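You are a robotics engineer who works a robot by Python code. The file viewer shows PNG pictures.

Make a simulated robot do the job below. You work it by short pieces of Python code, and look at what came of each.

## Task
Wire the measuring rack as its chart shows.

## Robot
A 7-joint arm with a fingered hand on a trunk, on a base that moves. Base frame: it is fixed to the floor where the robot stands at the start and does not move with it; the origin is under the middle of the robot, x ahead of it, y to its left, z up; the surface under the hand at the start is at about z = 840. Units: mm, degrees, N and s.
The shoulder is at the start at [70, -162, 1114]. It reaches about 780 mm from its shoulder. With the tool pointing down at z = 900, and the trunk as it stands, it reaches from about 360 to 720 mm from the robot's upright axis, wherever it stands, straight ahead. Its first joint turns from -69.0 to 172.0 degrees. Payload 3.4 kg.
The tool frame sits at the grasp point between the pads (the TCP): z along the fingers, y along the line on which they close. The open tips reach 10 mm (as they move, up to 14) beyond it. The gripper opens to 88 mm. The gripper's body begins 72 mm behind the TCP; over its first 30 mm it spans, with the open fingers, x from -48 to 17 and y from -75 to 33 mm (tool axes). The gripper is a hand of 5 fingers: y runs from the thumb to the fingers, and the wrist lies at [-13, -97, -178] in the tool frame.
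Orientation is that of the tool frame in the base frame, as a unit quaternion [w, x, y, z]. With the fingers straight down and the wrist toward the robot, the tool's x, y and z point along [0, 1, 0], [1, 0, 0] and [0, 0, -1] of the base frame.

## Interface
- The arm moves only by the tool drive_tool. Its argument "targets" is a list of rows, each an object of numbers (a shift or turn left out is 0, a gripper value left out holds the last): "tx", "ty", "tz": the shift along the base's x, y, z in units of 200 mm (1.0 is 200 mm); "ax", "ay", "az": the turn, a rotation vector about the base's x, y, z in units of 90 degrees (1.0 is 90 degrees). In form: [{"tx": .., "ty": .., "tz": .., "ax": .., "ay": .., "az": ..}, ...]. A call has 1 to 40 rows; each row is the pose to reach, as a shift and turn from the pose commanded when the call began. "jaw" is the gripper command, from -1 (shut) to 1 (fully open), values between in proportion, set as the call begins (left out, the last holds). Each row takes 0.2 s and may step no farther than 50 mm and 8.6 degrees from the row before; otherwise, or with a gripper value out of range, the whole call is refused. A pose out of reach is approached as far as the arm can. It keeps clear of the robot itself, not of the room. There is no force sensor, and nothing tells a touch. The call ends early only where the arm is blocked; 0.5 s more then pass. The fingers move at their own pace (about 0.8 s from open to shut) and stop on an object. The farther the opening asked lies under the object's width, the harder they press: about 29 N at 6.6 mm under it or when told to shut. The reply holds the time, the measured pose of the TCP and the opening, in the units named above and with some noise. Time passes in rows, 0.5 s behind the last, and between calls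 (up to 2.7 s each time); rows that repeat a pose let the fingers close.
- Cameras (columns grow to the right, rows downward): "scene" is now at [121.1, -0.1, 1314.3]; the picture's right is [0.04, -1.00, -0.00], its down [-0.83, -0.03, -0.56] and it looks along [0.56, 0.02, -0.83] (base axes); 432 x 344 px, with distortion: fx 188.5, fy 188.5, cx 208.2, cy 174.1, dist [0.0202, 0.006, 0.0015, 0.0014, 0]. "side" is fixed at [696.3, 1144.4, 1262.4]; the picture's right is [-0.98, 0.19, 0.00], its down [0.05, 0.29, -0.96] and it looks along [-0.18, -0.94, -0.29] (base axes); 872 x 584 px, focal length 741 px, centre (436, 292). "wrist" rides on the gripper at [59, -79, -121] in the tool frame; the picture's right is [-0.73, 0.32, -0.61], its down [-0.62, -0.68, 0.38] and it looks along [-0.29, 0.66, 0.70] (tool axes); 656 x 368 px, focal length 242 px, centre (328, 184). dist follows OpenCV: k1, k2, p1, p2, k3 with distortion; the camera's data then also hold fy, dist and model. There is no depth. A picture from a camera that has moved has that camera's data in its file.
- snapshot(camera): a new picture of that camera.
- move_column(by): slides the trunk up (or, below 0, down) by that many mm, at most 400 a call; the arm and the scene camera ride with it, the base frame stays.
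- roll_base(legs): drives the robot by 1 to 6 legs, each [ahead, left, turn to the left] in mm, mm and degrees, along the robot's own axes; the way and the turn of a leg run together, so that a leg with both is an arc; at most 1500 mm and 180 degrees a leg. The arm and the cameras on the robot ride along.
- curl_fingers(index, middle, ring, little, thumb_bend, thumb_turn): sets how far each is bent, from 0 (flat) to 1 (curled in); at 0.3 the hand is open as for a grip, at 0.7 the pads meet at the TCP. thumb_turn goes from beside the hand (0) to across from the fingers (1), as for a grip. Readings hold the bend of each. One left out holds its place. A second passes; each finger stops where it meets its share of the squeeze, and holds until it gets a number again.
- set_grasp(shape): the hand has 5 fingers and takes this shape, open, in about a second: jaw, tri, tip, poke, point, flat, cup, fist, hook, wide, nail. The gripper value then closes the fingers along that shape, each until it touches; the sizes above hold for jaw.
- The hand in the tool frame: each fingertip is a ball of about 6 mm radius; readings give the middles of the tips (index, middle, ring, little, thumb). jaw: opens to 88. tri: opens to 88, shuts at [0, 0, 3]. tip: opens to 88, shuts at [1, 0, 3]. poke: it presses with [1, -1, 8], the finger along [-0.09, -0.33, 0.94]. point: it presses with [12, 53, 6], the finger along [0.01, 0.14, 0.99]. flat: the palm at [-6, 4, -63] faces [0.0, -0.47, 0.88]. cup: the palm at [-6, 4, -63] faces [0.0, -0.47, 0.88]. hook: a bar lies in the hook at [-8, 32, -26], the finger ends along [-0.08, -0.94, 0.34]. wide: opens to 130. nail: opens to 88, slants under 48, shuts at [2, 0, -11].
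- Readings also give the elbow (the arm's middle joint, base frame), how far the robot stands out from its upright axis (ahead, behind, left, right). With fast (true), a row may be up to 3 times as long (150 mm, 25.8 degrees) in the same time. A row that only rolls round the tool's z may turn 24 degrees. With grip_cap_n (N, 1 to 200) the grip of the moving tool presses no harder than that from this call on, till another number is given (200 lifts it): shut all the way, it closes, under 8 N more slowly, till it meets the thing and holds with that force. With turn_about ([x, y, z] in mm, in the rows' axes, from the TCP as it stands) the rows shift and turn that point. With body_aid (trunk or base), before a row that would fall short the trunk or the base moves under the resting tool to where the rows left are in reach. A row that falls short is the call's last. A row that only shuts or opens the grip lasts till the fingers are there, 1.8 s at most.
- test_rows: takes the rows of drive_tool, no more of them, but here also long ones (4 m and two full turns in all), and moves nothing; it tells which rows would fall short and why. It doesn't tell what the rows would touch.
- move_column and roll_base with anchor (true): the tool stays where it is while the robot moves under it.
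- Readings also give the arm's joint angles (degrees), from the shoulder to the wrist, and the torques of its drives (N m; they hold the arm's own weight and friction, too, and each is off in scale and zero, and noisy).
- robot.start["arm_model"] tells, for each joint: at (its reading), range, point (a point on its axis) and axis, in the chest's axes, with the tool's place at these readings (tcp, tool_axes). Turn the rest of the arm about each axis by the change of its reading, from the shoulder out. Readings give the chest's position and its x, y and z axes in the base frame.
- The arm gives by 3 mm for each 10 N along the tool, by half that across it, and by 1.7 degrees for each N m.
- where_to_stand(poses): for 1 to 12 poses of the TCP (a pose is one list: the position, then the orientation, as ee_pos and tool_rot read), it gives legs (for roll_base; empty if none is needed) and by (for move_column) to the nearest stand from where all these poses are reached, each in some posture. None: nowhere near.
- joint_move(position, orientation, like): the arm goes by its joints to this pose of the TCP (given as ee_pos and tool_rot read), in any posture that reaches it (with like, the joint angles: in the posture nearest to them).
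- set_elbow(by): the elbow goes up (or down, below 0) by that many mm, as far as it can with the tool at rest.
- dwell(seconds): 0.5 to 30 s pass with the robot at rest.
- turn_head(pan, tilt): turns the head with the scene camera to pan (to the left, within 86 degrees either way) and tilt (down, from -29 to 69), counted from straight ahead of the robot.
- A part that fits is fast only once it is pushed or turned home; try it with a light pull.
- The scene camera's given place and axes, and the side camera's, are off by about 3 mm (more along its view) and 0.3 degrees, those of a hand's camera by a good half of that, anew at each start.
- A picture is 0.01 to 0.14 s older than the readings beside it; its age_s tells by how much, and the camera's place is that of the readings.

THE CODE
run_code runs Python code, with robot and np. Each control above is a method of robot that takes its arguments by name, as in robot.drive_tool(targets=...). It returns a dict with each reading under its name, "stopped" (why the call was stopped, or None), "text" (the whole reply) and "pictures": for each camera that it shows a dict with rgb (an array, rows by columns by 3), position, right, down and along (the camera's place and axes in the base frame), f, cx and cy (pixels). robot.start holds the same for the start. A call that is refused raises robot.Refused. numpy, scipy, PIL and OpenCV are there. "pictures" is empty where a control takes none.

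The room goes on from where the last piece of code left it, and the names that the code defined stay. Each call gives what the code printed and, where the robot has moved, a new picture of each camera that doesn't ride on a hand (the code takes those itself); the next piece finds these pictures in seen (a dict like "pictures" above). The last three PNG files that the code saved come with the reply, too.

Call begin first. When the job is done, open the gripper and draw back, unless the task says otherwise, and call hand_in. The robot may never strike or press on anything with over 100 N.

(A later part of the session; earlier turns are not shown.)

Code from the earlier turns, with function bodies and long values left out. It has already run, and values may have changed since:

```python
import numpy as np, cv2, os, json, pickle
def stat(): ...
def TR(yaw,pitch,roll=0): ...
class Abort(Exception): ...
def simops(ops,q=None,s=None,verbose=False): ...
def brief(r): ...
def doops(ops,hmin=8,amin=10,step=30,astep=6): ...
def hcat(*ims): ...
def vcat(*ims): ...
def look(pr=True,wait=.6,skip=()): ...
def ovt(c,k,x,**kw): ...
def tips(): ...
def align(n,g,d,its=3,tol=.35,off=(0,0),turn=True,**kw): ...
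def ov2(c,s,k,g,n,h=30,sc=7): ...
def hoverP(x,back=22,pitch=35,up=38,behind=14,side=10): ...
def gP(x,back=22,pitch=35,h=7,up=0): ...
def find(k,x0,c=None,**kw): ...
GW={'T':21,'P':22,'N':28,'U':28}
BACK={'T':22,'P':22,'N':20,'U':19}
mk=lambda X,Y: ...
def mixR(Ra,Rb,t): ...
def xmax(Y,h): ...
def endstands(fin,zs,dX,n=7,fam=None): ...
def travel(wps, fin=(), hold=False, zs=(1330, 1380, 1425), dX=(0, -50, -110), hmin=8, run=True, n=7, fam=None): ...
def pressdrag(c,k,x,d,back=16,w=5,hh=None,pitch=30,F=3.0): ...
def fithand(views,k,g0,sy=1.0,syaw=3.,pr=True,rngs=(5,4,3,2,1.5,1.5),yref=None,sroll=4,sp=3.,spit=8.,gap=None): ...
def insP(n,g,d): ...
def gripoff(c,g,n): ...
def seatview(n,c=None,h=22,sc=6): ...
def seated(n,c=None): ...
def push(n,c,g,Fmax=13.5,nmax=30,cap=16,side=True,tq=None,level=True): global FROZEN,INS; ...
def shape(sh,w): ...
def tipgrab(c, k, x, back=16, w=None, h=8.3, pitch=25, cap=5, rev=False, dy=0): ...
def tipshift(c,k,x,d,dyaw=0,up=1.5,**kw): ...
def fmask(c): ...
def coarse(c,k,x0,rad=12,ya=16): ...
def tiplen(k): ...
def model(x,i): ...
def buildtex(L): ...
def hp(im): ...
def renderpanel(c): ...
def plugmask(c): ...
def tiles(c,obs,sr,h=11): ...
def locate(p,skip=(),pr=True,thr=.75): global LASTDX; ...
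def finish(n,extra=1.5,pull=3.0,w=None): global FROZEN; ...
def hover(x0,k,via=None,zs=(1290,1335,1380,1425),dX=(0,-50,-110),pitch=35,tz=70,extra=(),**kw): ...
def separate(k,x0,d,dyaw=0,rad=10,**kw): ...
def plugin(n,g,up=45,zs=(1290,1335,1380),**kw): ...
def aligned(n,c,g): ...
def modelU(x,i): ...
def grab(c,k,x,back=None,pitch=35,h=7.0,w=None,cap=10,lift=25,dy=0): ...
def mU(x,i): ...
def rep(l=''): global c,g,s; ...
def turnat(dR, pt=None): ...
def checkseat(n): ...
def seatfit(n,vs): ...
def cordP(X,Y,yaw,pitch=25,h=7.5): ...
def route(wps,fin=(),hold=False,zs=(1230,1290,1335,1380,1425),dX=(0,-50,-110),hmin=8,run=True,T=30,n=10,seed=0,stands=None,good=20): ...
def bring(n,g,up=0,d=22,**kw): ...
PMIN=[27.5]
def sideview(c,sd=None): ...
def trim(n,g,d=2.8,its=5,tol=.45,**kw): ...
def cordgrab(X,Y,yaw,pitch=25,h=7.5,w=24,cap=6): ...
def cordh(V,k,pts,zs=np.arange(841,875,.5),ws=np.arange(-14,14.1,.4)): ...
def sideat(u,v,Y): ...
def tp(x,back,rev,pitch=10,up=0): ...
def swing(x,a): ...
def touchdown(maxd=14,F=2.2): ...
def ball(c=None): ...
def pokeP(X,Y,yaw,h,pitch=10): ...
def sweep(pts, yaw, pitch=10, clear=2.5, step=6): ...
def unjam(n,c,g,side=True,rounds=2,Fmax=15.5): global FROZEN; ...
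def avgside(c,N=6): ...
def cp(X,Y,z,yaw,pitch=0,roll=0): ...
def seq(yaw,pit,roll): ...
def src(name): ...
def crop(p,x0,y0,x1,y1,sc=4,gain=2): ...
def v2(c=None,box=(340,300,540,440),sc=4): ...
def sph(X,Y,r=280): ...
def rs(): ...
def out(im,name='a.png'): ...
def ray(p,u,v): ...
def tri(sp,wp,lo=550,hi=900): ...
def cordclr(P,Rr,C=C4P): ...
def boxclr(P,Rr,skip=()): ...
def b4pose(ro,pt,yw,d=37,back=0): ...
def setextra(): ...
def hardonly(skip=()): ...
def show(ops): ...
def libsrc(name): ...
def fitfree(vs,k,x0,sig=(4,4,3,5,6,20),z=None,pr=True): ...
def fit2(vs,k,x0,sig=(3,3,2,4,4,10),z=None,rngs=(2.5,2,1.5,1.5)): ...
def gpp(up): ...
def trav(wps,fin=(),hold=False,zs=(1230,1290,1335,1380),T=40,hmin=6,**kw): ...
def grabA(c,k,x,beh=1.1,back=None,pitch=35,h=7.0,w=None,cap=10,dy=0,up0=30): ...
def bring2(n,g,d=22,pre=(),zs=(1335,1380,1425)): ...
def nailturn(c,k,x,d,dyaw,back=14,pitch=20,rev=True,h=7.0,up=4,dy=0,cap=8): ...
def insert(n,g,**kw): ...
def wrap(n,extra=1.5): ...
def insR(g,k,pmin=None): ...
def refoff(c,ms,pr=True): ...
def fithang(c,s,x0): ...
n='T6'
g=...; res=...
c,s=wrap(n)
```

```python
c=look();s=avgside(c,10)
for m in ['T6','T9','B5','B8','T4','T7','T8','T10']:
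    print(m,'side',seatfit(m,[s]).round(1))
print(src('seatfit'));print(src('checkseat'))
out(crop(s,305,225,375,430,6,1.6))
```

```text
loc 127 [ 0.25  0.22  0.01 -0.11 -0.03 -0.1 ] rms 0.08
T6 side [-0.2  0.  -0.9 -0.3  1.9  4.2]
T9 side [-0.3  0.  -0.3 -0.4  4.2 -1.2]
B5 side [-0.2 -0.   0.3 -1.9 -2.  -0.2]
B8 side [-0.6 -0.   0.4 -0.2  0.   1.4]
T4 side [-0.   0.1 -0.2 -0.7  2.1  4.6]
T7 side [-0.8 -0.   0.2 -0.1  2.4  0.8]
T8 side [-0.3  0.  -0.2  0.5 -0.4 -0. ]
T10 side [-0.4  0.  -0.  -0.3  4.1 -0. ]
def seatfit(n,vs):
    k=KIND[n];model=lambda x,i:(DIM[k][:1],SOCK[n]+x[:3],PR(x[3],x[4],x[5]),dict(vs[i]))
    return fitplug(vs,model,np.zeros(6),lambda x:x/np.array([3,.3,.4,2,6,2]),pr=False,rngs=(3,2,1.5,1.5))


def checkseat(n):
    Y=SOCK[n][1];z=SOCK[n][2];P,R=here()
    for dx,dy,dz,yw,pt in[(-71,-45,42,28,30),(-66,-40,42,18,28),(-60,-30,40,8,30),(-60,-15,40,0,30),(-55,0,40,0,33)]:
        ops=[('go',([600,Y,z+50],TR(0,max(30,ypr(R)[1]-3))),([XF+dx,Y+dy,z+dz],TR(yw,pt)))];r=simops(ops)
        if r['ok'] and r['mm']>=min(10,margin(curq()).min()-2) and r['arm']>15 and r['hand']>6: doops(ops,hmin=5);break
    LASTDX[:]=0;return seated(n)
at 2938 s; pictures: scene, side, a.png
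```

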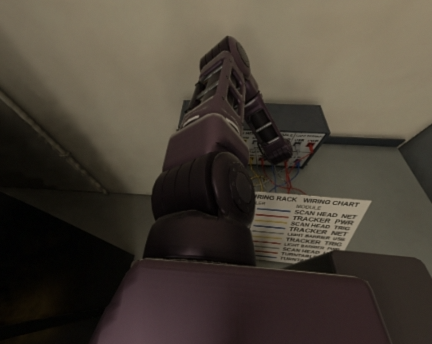

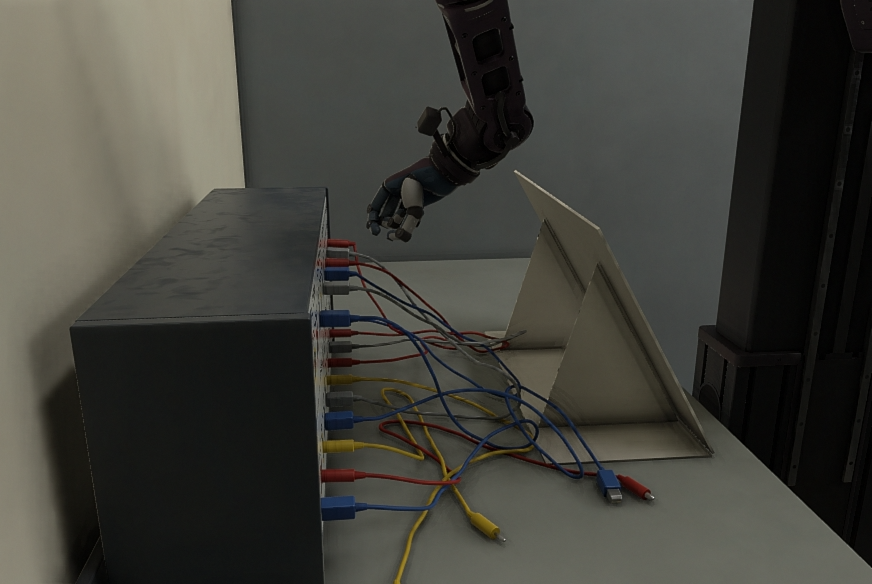

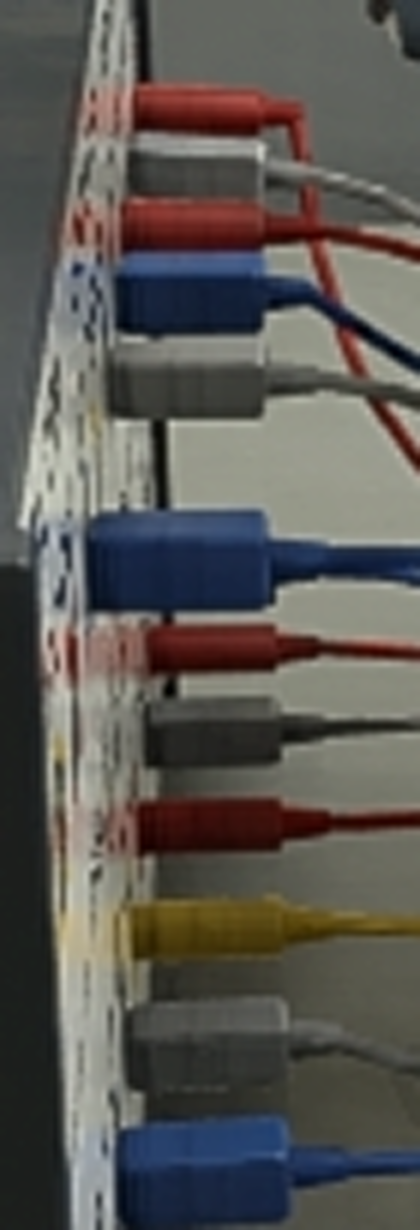

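```python
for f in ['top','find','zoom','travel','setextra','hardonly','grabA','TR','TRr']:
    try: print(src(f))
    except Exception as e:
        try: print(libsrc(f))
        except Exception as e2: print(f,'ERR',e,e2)
print(GW,BACK)
PMIN[0]=11
ops=trav([(np.array([540,400,1110.]),TR(15,28)),(np.array([500,520,1090.]),TR(20,25))],zs=(1380,1425))
stat();c=look();out(crop(c,0,0,656,368,2,1.5))
```

```text
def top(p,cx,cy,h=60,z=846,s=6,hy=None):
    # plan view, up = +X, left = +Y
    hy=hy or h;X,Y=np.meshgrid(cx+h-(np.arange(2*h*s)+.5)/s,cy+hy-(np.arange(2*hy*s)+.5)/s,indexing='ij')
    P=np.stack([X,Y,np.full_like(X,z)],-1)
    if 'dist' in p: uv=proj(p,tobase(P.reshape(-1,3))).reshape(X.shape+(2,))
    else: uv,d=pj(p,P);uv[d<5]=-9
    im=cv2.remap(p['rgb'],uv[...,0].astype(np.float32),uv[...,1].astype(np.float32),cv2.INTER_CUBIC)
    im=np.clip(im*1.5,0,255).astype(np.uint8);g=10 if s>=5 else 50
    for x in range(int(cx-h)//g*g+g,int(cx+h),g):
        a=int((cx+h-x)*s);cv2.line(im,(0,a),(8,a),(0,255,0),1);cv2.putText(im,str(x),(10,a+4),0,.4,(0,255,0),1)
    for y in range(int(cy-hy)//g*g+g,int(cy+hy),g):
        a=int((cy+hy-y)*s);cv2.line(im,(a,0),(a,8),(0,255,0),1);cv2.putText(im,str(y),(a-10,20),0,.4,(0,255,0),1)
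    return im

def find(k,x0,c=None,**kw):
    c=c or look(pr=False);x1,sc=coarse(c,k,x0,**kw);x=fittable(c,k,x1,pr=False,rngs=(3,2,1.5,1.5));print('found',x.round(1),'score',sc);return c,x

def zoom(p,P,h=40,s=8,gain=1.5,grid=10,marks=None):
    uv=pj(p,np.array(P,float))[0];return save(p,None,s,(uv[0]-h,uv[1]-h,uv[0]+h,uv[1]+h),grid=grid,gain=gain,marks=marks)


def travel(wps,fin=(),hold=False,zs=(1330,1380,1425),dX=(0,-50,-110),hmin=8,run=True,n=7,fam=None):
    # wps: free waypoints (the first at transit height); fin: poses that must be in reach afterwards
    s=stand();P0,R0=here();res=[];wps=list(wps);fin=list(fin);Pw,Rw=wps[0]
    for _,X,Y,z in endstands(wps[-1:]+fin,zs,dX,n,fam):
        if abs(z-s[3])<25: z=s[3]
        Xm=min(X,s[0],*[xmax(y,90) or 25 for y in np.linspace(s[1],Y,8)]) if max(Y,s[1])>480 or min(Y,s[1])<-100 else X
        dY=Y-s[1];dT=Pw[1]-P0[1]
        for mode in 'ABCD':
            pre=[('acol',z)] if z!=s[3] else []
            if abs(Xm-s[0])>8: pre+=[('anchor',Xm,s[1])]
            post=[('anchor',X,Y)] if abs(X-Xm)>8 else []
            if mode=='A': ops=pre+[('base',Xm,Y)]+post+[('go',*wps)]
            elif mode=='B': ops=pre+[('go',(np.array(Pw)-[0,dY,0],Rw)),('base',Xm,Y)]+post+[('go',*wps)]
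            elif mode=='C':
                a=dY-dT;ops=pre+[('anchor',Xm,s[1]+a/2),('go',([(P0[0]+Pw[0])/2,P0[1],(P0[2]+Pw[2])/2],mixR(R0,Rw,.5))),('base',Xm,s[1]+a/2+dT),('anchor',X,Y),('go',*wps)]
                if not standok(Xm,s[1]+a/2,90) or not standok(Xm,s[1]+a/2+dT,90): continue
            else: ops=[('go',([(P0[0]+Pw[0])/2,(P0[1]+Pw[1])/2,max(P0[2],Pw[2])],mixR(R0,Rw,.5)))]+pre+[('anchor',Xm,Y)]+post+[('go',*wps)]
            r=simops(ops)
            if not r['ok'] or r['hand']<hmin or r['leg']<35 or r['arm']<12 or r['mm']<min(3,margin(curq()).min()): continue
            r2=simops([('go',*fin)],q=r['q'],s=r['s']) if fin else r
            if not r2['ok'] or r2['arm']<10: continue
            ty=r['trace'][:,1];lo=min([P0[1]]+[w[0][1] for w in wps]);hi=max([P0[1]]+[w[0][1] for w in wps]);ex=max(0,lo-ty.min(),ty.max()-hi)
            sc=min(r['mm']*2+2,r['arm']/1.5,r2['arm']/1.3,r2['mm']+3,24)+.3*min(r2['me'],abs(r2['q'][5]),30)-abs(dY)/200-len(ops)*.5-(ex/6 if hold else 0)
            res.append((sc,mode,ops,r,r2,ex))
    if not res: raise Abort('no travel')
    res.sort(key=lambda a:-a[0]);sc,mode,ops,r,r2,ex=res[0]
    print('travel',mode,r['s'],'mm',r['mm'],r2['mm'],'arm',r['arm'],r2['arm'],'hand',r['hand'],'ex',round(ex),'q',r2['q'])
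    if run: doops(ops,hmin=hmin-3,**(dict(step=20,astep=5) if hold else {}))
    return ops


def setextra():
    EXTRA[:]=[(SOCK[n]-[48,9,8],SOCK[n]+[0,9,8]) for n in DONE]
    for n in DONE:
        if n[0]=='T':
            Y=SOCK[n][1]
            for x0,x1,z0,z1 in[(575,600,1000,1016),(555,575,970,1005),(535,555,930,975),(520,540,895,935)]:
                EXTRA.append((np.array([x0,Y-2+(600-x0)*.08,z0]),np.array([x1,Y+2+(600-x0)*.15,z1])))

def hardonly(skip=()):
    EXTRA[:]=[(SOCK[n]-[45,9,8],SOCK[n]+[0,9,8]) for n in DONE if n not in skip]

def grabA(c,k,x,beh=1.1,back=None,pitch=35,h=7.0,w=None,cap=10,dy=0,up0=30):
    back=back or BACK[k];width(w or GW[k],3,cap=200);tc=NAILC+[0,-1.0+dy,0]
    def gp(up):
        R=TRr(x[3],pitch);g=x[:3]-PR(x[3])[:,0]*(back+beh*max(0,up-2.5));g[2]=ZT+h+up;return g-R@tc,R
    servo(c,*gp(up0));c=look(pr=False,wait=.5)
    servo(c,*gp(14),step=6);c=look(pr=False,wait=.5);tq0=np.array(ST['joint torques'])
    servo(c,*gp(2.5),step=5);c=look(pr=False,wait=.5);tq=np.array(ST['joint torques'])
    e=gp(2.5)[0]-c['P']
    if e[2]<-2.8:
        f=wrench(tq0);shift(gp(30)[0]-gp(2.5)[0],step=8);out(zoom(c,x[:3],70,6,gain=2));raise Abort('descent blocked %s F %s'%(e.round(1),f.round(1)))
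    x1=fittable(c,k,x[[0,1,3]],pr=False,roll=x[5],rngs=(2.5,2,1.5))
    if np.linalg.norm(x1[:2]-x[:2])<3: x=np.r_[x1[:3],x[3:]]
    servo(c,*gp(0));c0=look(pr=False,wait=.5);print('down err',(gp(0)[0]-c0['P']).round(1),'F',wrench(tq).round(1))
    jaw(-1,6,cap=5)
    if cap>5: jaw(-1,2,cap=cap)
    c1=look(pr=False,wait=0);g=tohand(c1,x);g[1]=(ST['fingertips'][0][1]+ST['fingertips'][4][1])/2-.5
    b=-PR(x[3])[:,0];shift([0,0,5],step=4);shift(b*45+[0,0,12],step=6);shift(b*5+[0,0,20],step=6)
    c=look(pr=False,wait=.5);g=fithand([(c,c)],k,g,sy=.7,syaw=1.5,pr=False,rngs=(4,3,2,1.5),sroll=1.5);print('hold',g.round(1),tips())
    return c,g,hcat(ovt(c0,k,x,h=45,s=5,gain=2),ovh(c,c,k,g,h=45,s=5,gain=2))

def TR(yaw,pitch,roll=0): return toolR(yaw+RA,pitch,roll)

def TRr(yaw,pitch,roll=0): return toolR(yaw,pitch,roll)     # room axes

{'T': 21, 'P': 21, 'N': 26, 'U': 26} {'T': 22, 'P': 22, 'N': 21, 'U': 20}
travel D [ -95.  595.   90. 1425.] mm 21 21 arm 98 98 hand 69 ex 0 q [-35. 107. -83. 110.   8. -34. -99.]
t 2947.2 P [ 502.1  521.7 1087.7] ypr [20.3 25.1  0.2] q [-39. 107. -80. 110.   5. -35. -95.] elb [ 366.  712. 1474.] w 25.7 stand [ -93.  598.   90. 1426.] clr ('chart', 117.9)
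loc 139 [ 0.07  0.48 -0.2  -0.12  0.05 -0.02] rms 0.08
at 2948 s; pictures: scene, side, a.png
```

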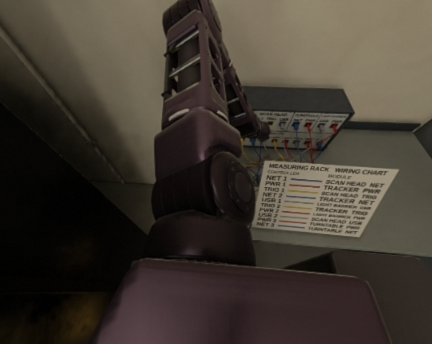

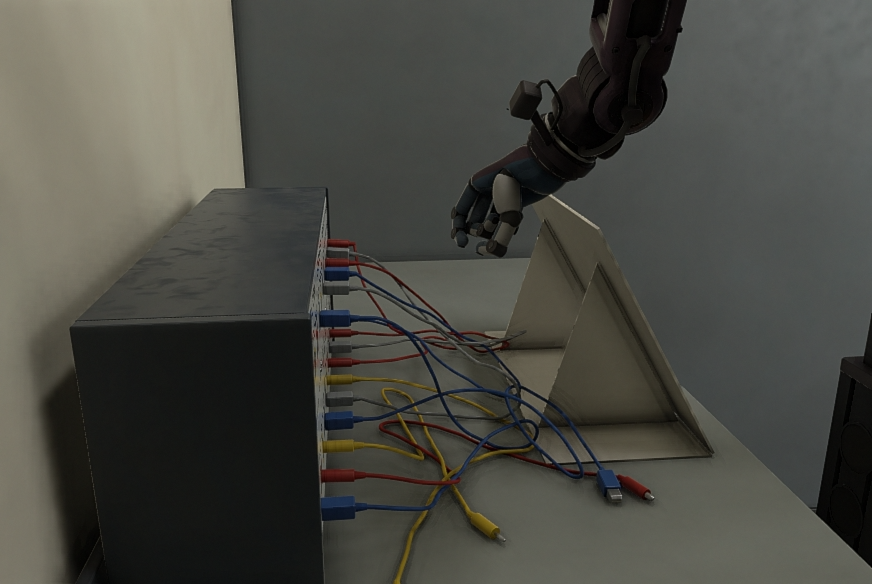

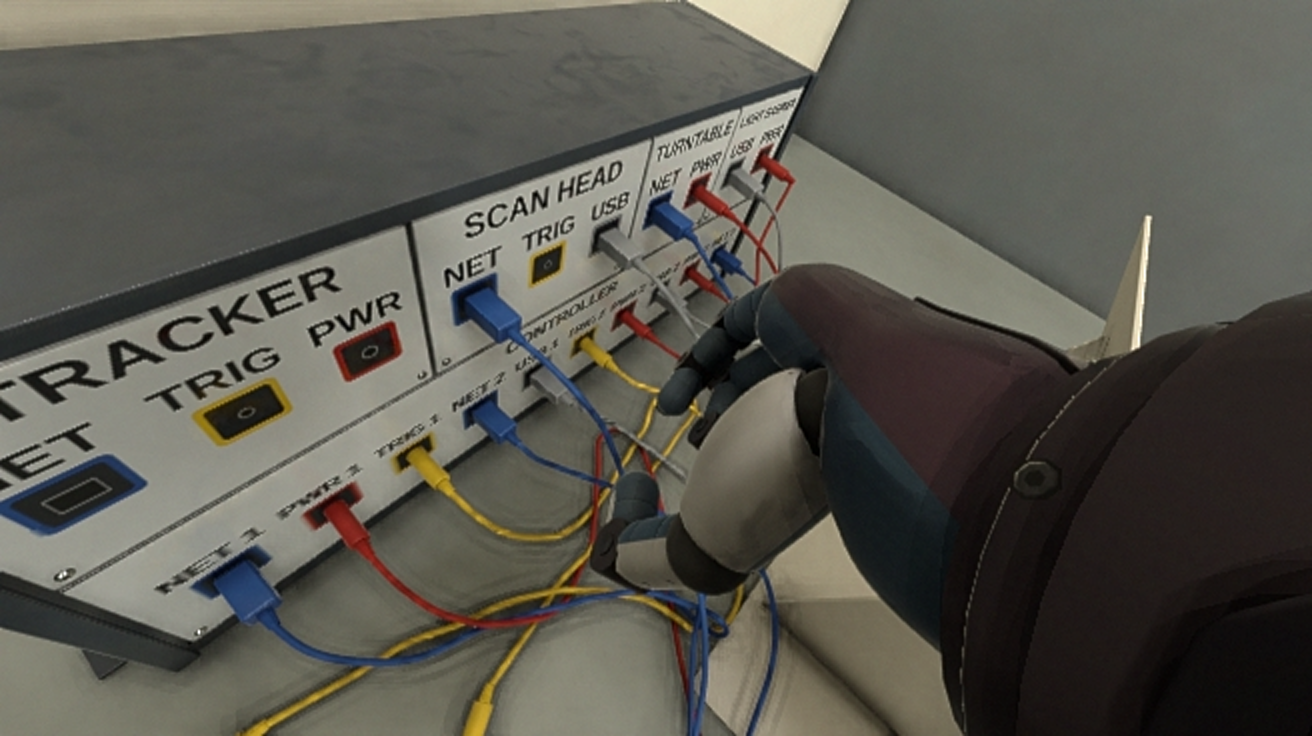

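```python
ops=trav([(np.array([470,600,1080.]),TR(35,22)),(np.array([430,620,1030.]),TR(55,20))],zs=(1335,1380,1425))
stat();c=look();s=avgside(c,6);out(vcat(crop(c,0,0,656,368,2.2,1.5),crop(s,310,350,690,584,3.8,1.5)))
```

```text
travel A [-175.  695.   90. 1426.] mm 25 25 arm 113 113 hand 71 ex 2 q [ -31.   93.  -91.   96.  -24.  -48. -104.]
t 2953.5 P [ 429.7  618.  1030.1] ypr [54.9 20.1  0.4] q [ -33.   93.  -90.   96.  -25.  -49. -102.] elb [ 291.  758. 1417.] w 25.7 stand [-173.  696.   90. 1424.] clr ('chart', 112.8)
loc 96 [-0.03 -1.48  1.03 -0.01 -0.04 -0.03] rms 0.07
at 2954 s; pictures: scene, side, a.png
```

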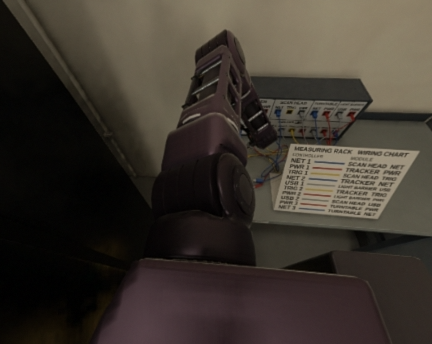

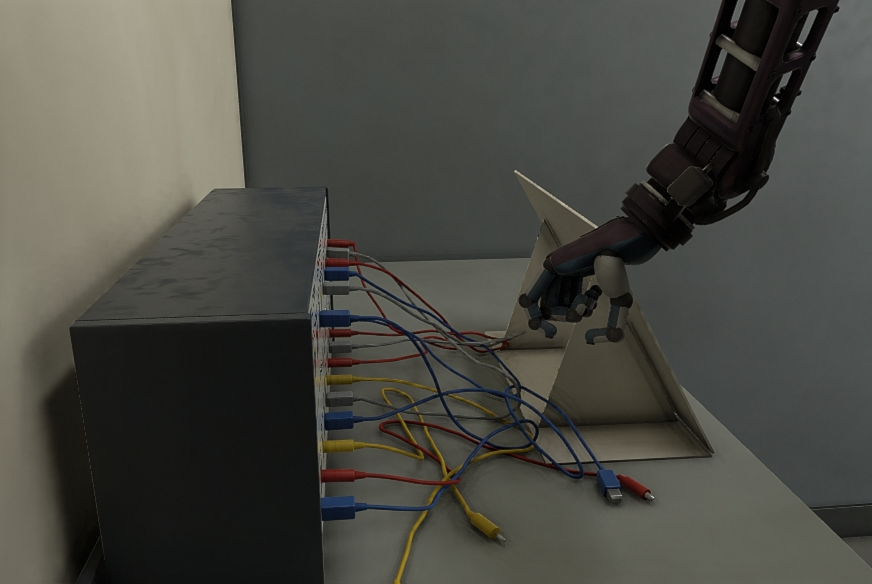

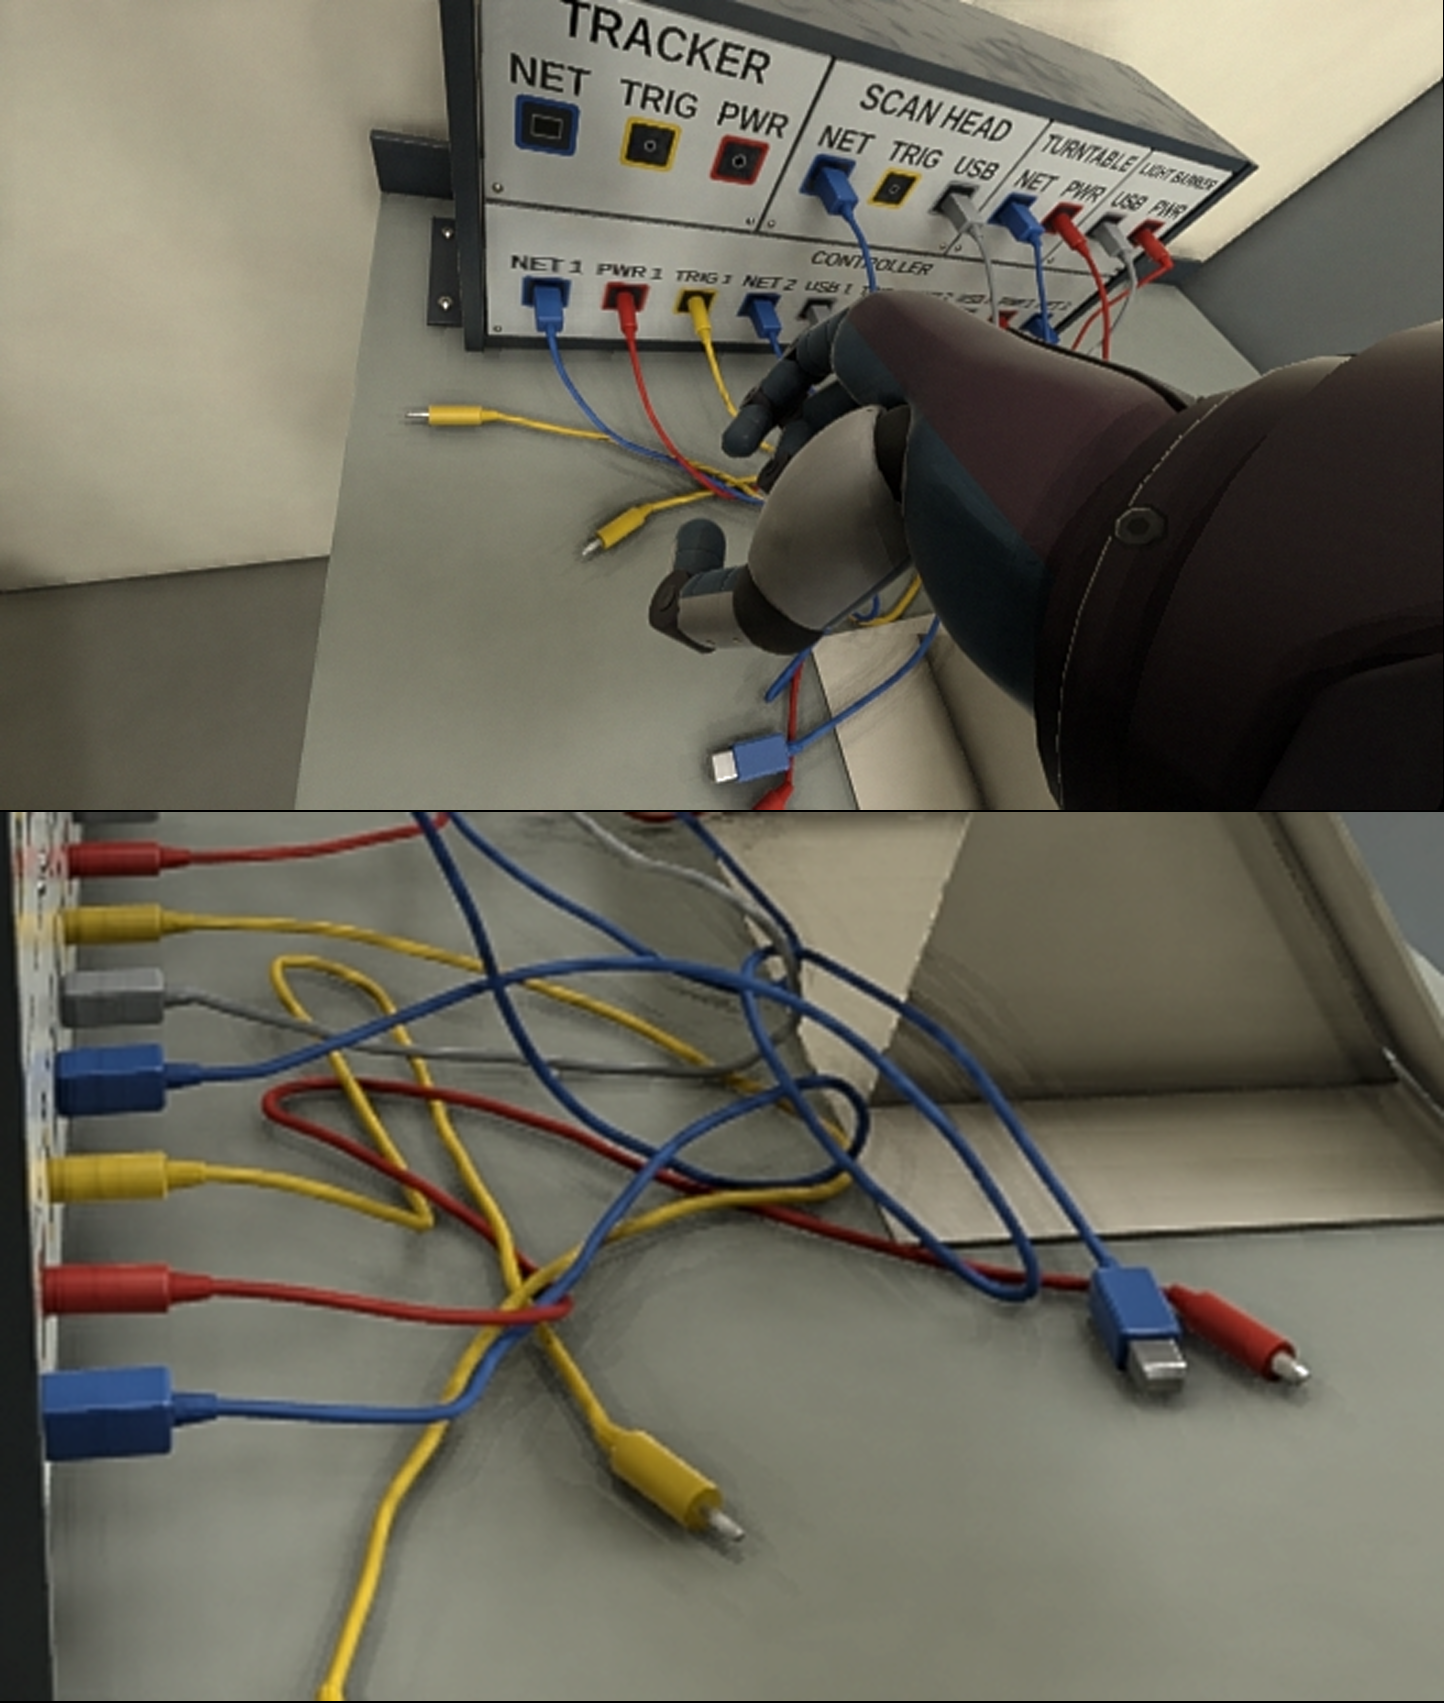

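```python
c,xa=find('T',[483,618,112],c)
c,xb=find('T',[585,715,80],c)
c,xc=find('N',[365,580,85],c)
xa2=fit2([c,s],'T',xa);print(xa2.round(1))
out(hcat(ovt(c,'T',xa,h=25,s=6,gain=2),ovt(s,'T',xa2,h=35,s=5,gain=2),ovt(c,'T',xb,h=25,s=6,gain=2),ovt(c,'N',xc,h=25,s=6,gain=2)))
for pt in (22,28,35):
    x0=xa[[0,1,3]];P,R=hoverP(x0,22,pitch=pt)
    try: ops=travel([(P+[0,0,70],R),(P,R)],[gP(x0,22,pt)],zs=(1230,1290,1335,1380),run=False);print(pt,[o[:1] if o[0]=='go' else o for o in ops])
    except Abort as e: print(pt,e)
```

```text
found [488.1 613.5 844.9 118.9  -0.   -0. ] score 0.75
found [584.9 710.1 844.9  88.1   0.    0. ] score 0.79
found [356.7 564.2 845.5  88.1  -0.   -0. ] score 0.38
fit n [114, 114] med 0.17
[488.9 612.7 843.8 119.    0.5   2. ]
travel B [  15.  496.   90. 1335.] mm 14 23 arm 22 45 hand 12 ex 171 q [ -25.   78.  -76.   90.  -57.  -58. -149.]
22 [('acol', 1335), ('go',), ('base', np.float64(-173.41194836700143), 496), ('anchor', 15, 496), ('go',)]
28 no travel
35 no travel
at 2954 s; pictures: a.png
```

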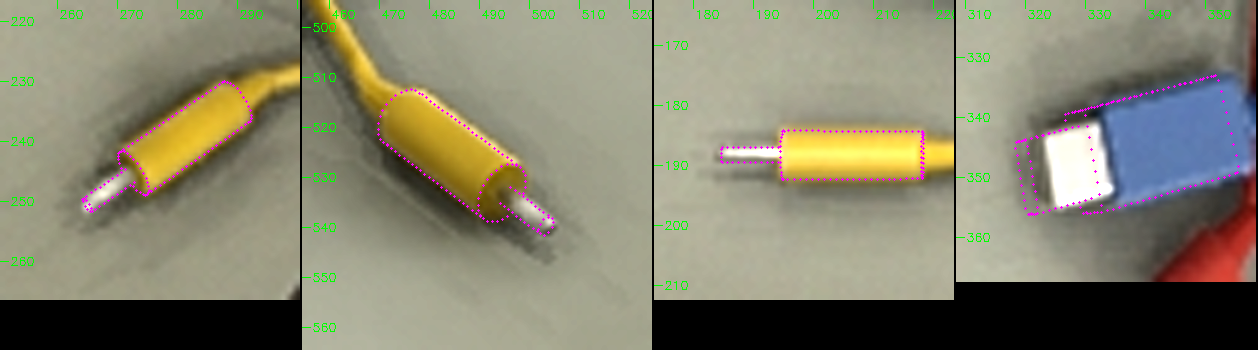

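```python
x0=xa[[0,1,3]]
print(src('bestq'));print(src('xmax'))
for pt in (20,25,30):
    P,R=hoverP(x0,22,pitch=pt);G=gP(x0,22,pt)
    print(pt,[(round(a[0]),)+tuple(int(v) for v in a[1:]) for a in endstands([(P,R),G],(1230,1290,1335,1380),(0,-50,-110),n=8)])
for ops in ([('acol',1335),('anchor',-173,600),('anchor',-100,590),('anchor',-60,540),('anchor',10,496)],[('acol',1335),('anchor',-173,560),('anchor',-40,520),('anchor',10,496)]):
  for pt in (22,26):
    P,R=hoverP(x0,22,pitch=pt)
    r=simops([('go',([450,640,1000],TR(70,22)))]+ops+[('go',(P+[0,0,70],R),(P,R)),('go',gP(x0,22,pt))],verbose=True);print(pt,brief(r))
```

```text
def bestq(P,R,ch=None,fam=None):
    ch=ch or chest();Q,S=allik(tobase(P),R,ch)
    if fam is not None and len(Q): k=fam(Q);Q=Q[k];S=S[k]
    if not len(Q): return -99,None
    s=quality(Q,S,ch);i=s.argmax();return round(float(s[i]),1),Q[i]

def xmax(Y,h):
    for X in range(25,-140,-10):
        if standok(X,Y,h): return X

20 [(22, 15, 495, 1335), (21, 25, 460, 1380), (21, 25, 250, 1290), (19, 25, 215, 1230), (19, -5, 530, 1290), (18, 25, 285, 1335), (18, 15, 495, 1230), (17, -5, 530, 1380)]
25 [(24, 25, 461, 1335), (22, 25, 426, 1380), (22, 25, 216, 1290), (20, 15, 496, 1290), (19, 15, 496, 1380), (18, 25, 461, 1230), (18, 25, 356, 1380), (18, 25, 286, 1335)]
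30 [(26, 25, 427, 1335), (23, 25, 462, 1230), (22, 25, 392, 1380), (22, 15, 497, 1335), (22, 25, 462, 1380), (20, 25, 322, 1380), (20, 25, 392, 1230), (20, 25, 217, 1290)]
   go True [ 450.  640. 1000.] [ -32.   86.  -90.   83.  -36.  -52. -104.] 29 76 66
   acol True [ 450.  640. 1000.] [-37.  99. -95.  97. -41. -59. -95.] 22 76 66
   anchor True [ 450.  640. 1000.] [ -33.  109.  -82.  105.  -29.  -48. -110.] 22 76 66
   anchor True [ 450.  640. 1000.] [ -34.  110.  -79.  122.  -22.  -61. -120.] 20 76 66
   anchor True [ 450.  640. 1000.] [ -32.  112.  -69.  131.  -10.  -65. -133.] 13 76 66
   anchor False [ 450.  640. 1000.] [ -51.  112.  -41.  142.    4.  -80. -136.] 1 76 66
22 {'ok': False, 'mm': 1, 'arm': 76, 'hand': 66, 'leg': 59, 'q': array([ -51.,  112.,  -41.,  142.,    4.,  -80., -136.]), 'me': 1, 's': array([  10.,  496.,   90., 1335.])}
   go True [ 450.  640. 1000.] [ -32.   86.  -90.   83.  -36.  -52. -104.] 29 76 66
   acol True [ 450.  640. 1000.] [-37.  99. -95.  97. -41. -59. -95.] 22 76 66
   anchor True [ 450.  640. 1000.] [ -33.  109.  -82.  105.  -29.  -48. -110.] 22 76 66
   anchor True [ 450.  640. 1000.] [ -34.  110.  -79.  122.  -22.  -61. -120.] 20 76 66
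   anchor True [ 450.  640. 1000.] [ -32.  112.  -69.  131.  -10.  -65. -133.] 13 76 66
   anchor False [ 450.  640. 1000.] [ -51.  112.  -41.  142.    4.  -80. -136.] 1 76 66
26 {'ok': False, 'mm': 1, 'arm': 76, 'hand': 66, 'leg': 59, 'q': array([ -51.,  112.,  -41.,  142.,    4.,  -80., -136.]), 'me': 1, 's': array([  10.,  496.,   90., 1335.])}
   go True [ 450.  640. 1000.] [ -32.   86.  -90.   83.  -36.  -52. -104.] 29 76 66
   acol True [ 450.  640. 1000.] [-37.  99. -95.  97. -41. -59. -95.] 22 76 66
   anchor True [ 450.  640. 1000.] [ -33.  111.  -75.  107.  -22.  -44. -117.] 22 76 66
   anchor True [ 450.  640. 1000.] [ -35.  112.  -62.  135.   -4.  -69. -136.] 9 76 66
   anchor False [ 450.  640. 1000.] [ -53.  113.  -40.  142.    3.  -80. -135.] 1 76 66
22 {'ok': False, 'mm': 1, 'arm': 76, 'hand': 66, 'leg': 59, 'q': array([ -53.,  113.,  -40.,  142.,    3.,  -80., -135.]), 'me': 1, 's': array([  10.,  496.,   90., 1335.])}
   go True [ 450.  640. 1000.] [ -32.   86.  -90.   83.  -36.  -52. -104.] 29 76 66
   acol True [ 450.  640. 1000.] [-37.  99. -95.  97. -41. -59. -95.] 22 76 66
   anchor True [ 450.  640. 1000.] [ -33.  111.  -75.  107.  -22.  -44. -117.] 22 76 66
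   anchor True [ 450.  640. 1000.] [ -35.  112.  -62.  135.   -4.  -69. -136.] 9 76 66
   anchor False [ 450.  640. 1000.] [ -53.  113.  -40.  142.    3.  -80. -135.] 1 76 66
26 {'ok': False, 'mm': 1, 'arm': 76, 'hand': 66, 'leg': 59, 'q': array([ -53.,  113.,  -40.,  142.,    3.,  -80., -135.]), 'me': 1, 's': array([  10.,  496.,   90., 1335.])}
at 2954 s; pictures: none, as the robot has not moved
```

```python
best=[]
for pt in (22,26,30):
  P,R=hoverP(x0,22,pitch=pt)
  for z in (1335,1380):
    for Yb in (496,462):
      for mid in (([490,620,930],TR(80,22)),([500,610,920],TR(100,22))):
        ops=[('go',([470,630,970],TR(65,22))),('anchor',-130,640),('acol',z),('go',mid),('anchor',-100,590),('anchor',-20,535),('anchor',15 if Yb>480 else 25,Yb),('go',(P+[0,0,25],R),(P,R))]
        r=simops(ops+[('go',gP(x0,22,pt))]);print(pt,z,Yb,mid[0],r['ok'],r['mm'],r['arm'],r['hand'],r['leg'],r['q'])
```

```text
22 1335 496 [490, 620, 930] True 10 11 6 56 [ -22.   79.  -80.   90.  -57.  -58. -149.]
22 1335 496 [500, 610, 920] True 15 6 6 56 [ -19.   79.  -83.   90.  -57.  -59. -148.]
22 1335 462 [490, 620, 930] True 9 11 6 60 [ -19.   80.  -77.   93.  -52.  -55. -156.]
22 1335 462 [500, 610, 920] True 14 6 6 60 [ -17.   80.  -80.   93.  -52.  -55. -155.]
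22 1380 496 [490, 620, 930] True 11 11 6 56 [ -17.   70.  -83.   78.  -58.  -55. -146.]
22 1380 496 [500, 610, 920] True 18 6 6 56 [ -17.   70.  -84.   78.  -58.  -55. -146.]
22 1380 462 [490, 620, 930] True 10 11 6 60 [ -14.   71.  -80.   81.  -54.  -52. -153.]
22 1380 462 [500, 610, 920] True 13 6 6 60 [ -14.   71.  -81.   81.  -54.  -52. -153.]
26 1335 496 [490, 620, 930] True 10 10 3 56 [ -22.   77.  -81.   87.  -61.  -60. -143.]
26 1335 496 [500, 610, 920] True 15 6 3 56 [ -20.   77.  -84.   87.  -61.  -61. -142.]
26 1335 462 [490, 620, 930] True 9 10 3 60 [ -20.   78.  -78.   91.  -58.  -57. -149.]
26 1335 462 [500, 610, 920] True 14 6 3 60 [ -17.   78.  -81.   91.  -57.  -57. -148.]
26 1380 496 [490, 620, 930] True 11 10 3 56 [ -18.   69.  -83.   74.  -63.  -57. -140.]
26 1380 496 [500, 610, 920] True 18 6 3 56 [ -17.   69.  -84.   74.  -63.  -57. -139.]
26 1380 462 [490, 620, 930] True 10 10 3 60 [ -15.   70.  -81.   78.  -60.  -53. -146.]
26 1380 462 [500, 610, 920] True 13 6 3 60 [ -14.   70.  -82.   78.  -59.  -54. -146.]
30 1335 496 [490, 620, 930] True 10 9 -1 56 [ -22.   76.  -82.   83.  -65.  -62. -137.]
30 1335 496 [500, 610, 920] True 13 6 -1 56 [ -20.   76.  -85.   83.  -65.  -63. -136.]
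30 1335 462 [490, 620, 930] True 9 9 -1 60 [ -20.   77.  -79.   88.  -62.  -59. -143.]
30 1335 462 [500, 610, 920] True 14 6 -1 60 [ -18.   77.  -82.   88.  -62.  -59. -142.]
30 1380 496 [490, 620, 930] True 11 9 -1 56 [ -18.   67.  -84.   70.  -67.  -59. -133.]
30 1380 496 [500, 610, 920] True 17 6 -1 56 [ -18.   67.  -85.   70.  -67.  -59. -133.]
30 1380 462 [490, 620, 930] True 10 9 -1 60 [ -16.   68.  -81.   75.  -64.  -55. -139.]
30 1380 462 [500, 610, 920] True 13 6 -1 60 [ -15.   68.  -82.   75.  -64.  -56. -139.]
at 2954 s; pictures: none, as the robot has not moved
```

```python
P,R=hoverP(x0,22,pitch=22)
shape('nail',21)
ops=travel([(P+[0,0,70],R),(P,R)],[gP(x0,22,22)],zs=(1335,1380))
stat();c,x=find('T',x0)
out(hcat(crop(c,0,0,656,368,1.5,1.6),ovt(c,'T',x,h=45,s=6,gain=2)))
```

```text
travel B [  15.  496.   90. 1335.] mm 14 23 arm 22 45 hand 12 ex 171 q [ -25.   78.  -76.   90.  -57.  -58. -149.]
t 2967.9 P [512.5 588.9 873. ] ypr [119.   22.1  -0.1] q [ -26.   85.  -80.   95.  -59.  -61. -145.] elb [ 478.  548. 1286.] w 21.6 stand [  15.  497.   90. 1336.] clr ('chart', 52.8)
found [488.2 614.1 844.9 118.9  -0.    0. ] score 0.91
at 2969 s; pictures: scene, side, a.png
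```

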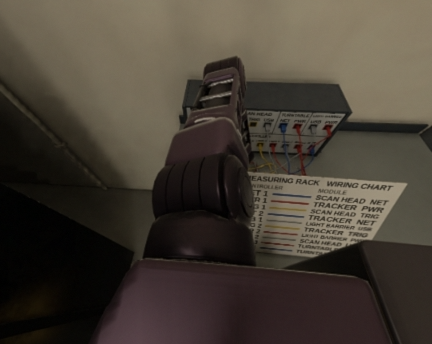

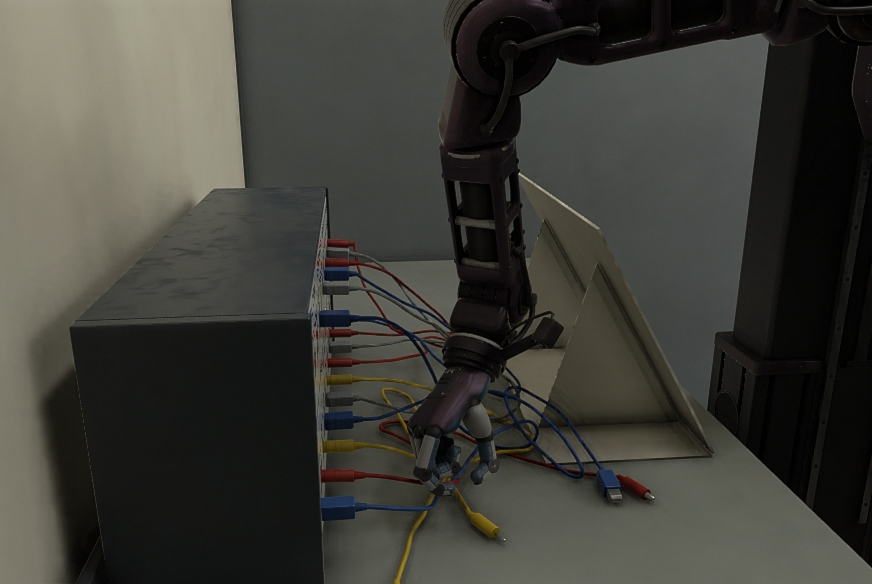

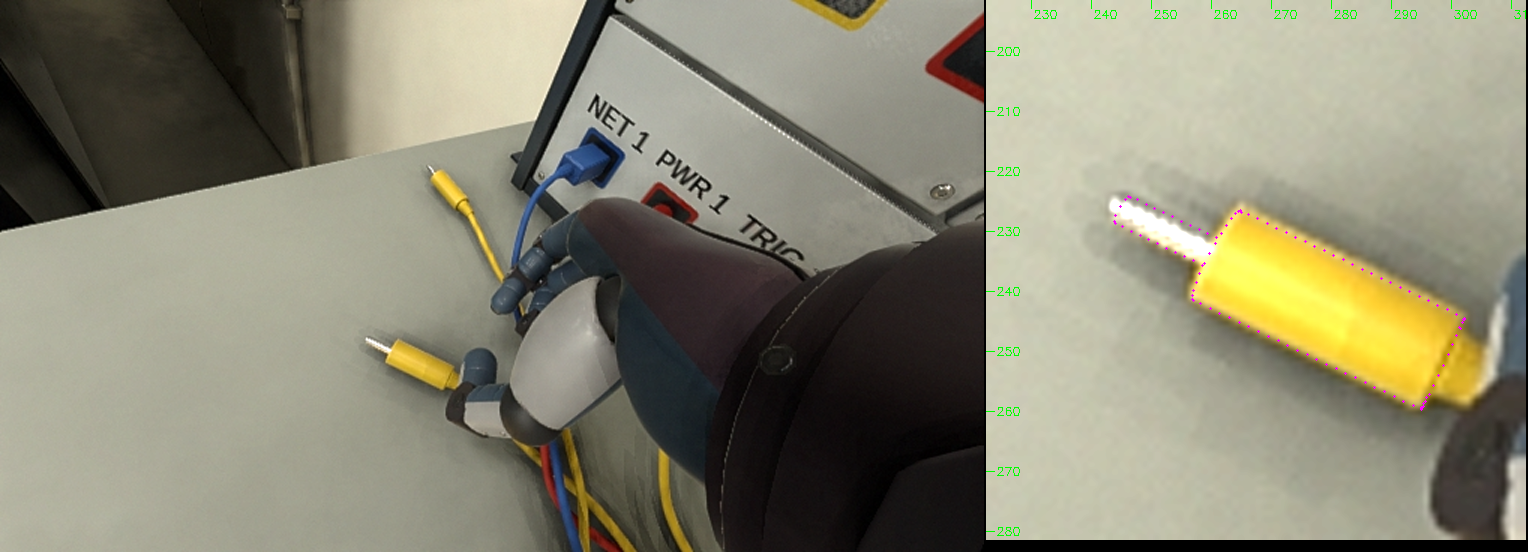

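```python
n='T5'
c,g,im=grab(c,'T',x,pitch=22,h=6.7);out(im);stat()
```

```text
down err [ 0.3 -0.2 -0.3] F [ 0.   0.2 -0.4]
hold [19.9 -2.8  1.8  3.3  3.3  0.1] (5.8, [4.6, 6.3, -9.8], [1.0, -11.8, -11.8])
t 2977.7 P [495.8 598.3 860.8] ypr [119.   21.9  -0.1] q [ -25.   83.  -79.   96.  -56.  -61. -150.] elb [ 476.  544. 1275.] w 5.8 stand [  15.  497.   90. 1336.] clr ('chart', 40.7)
at 2978 s; pictures: scene, side, a.png
```

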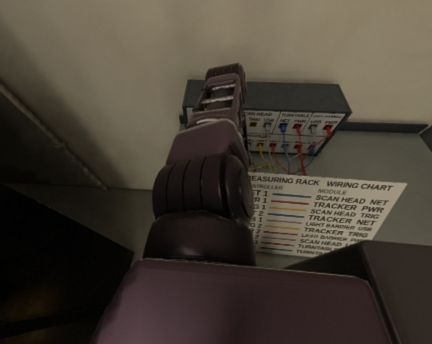

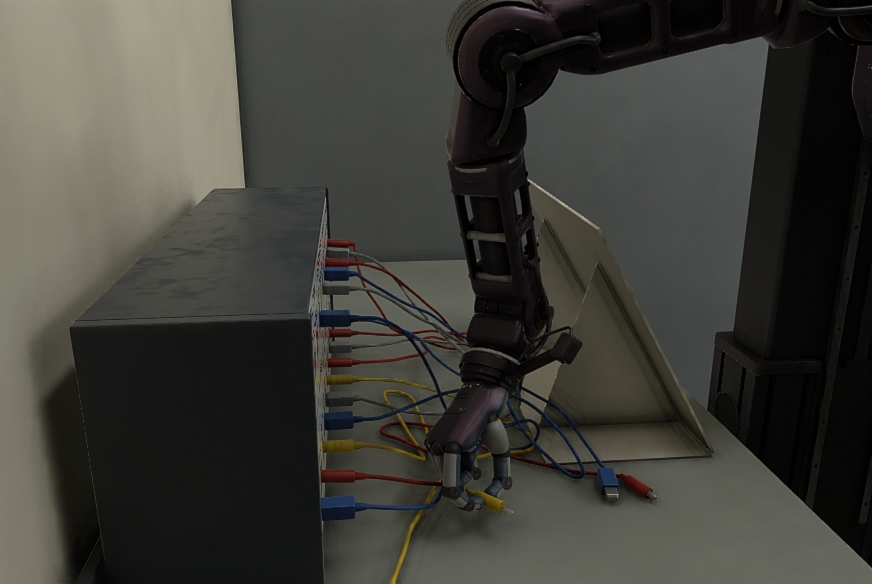

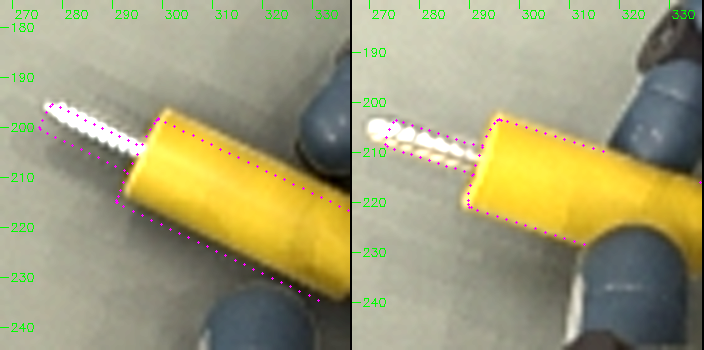

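```python
for W in ([(np.array([485,640,875.]),TR(112,22)),(np.array([480,690,890.]),TR(100,22))],):
    r=simops([('go',*W)],verbose=True);print(brief(r))
doops([('go',*W)],hmin=3,step=12,astep=4)
stat();c=look(pr=False);s=sideview(c);print(tips())
out(crop(s,310,350,690,584,3.8,1.5))
```

```text
go True [480. 690. 890.] [ -14.   88.  -69.  113.  -21.  -61. -169.] 3 36 39
{'ok': True, 'mm': 3, 'arm': 36, 'hand': 39, 'leg': 999, 'q': array([ -14.,   88.,  -69.,  113.,  -21.,  -61., -169.]), 'me': 3, 's': array([  15.,  497.,   90., 1336.])}
t 2980.3 P [482.  688.4 890.3] ypr [99.7 21.9  0.6] q [ -15.   89.  -69.  114.  -22.  -61. -168.] elb [ 481.  568. 1301.] w 5.8 stand [  15.  497.   90. 1336.] clr ('chart', 58.2)
(5.8, [5.0, 6.8, -11.3], [1.0, -11.8, -11.8])
at 2981 s; pictures: scene, side, a.png
```

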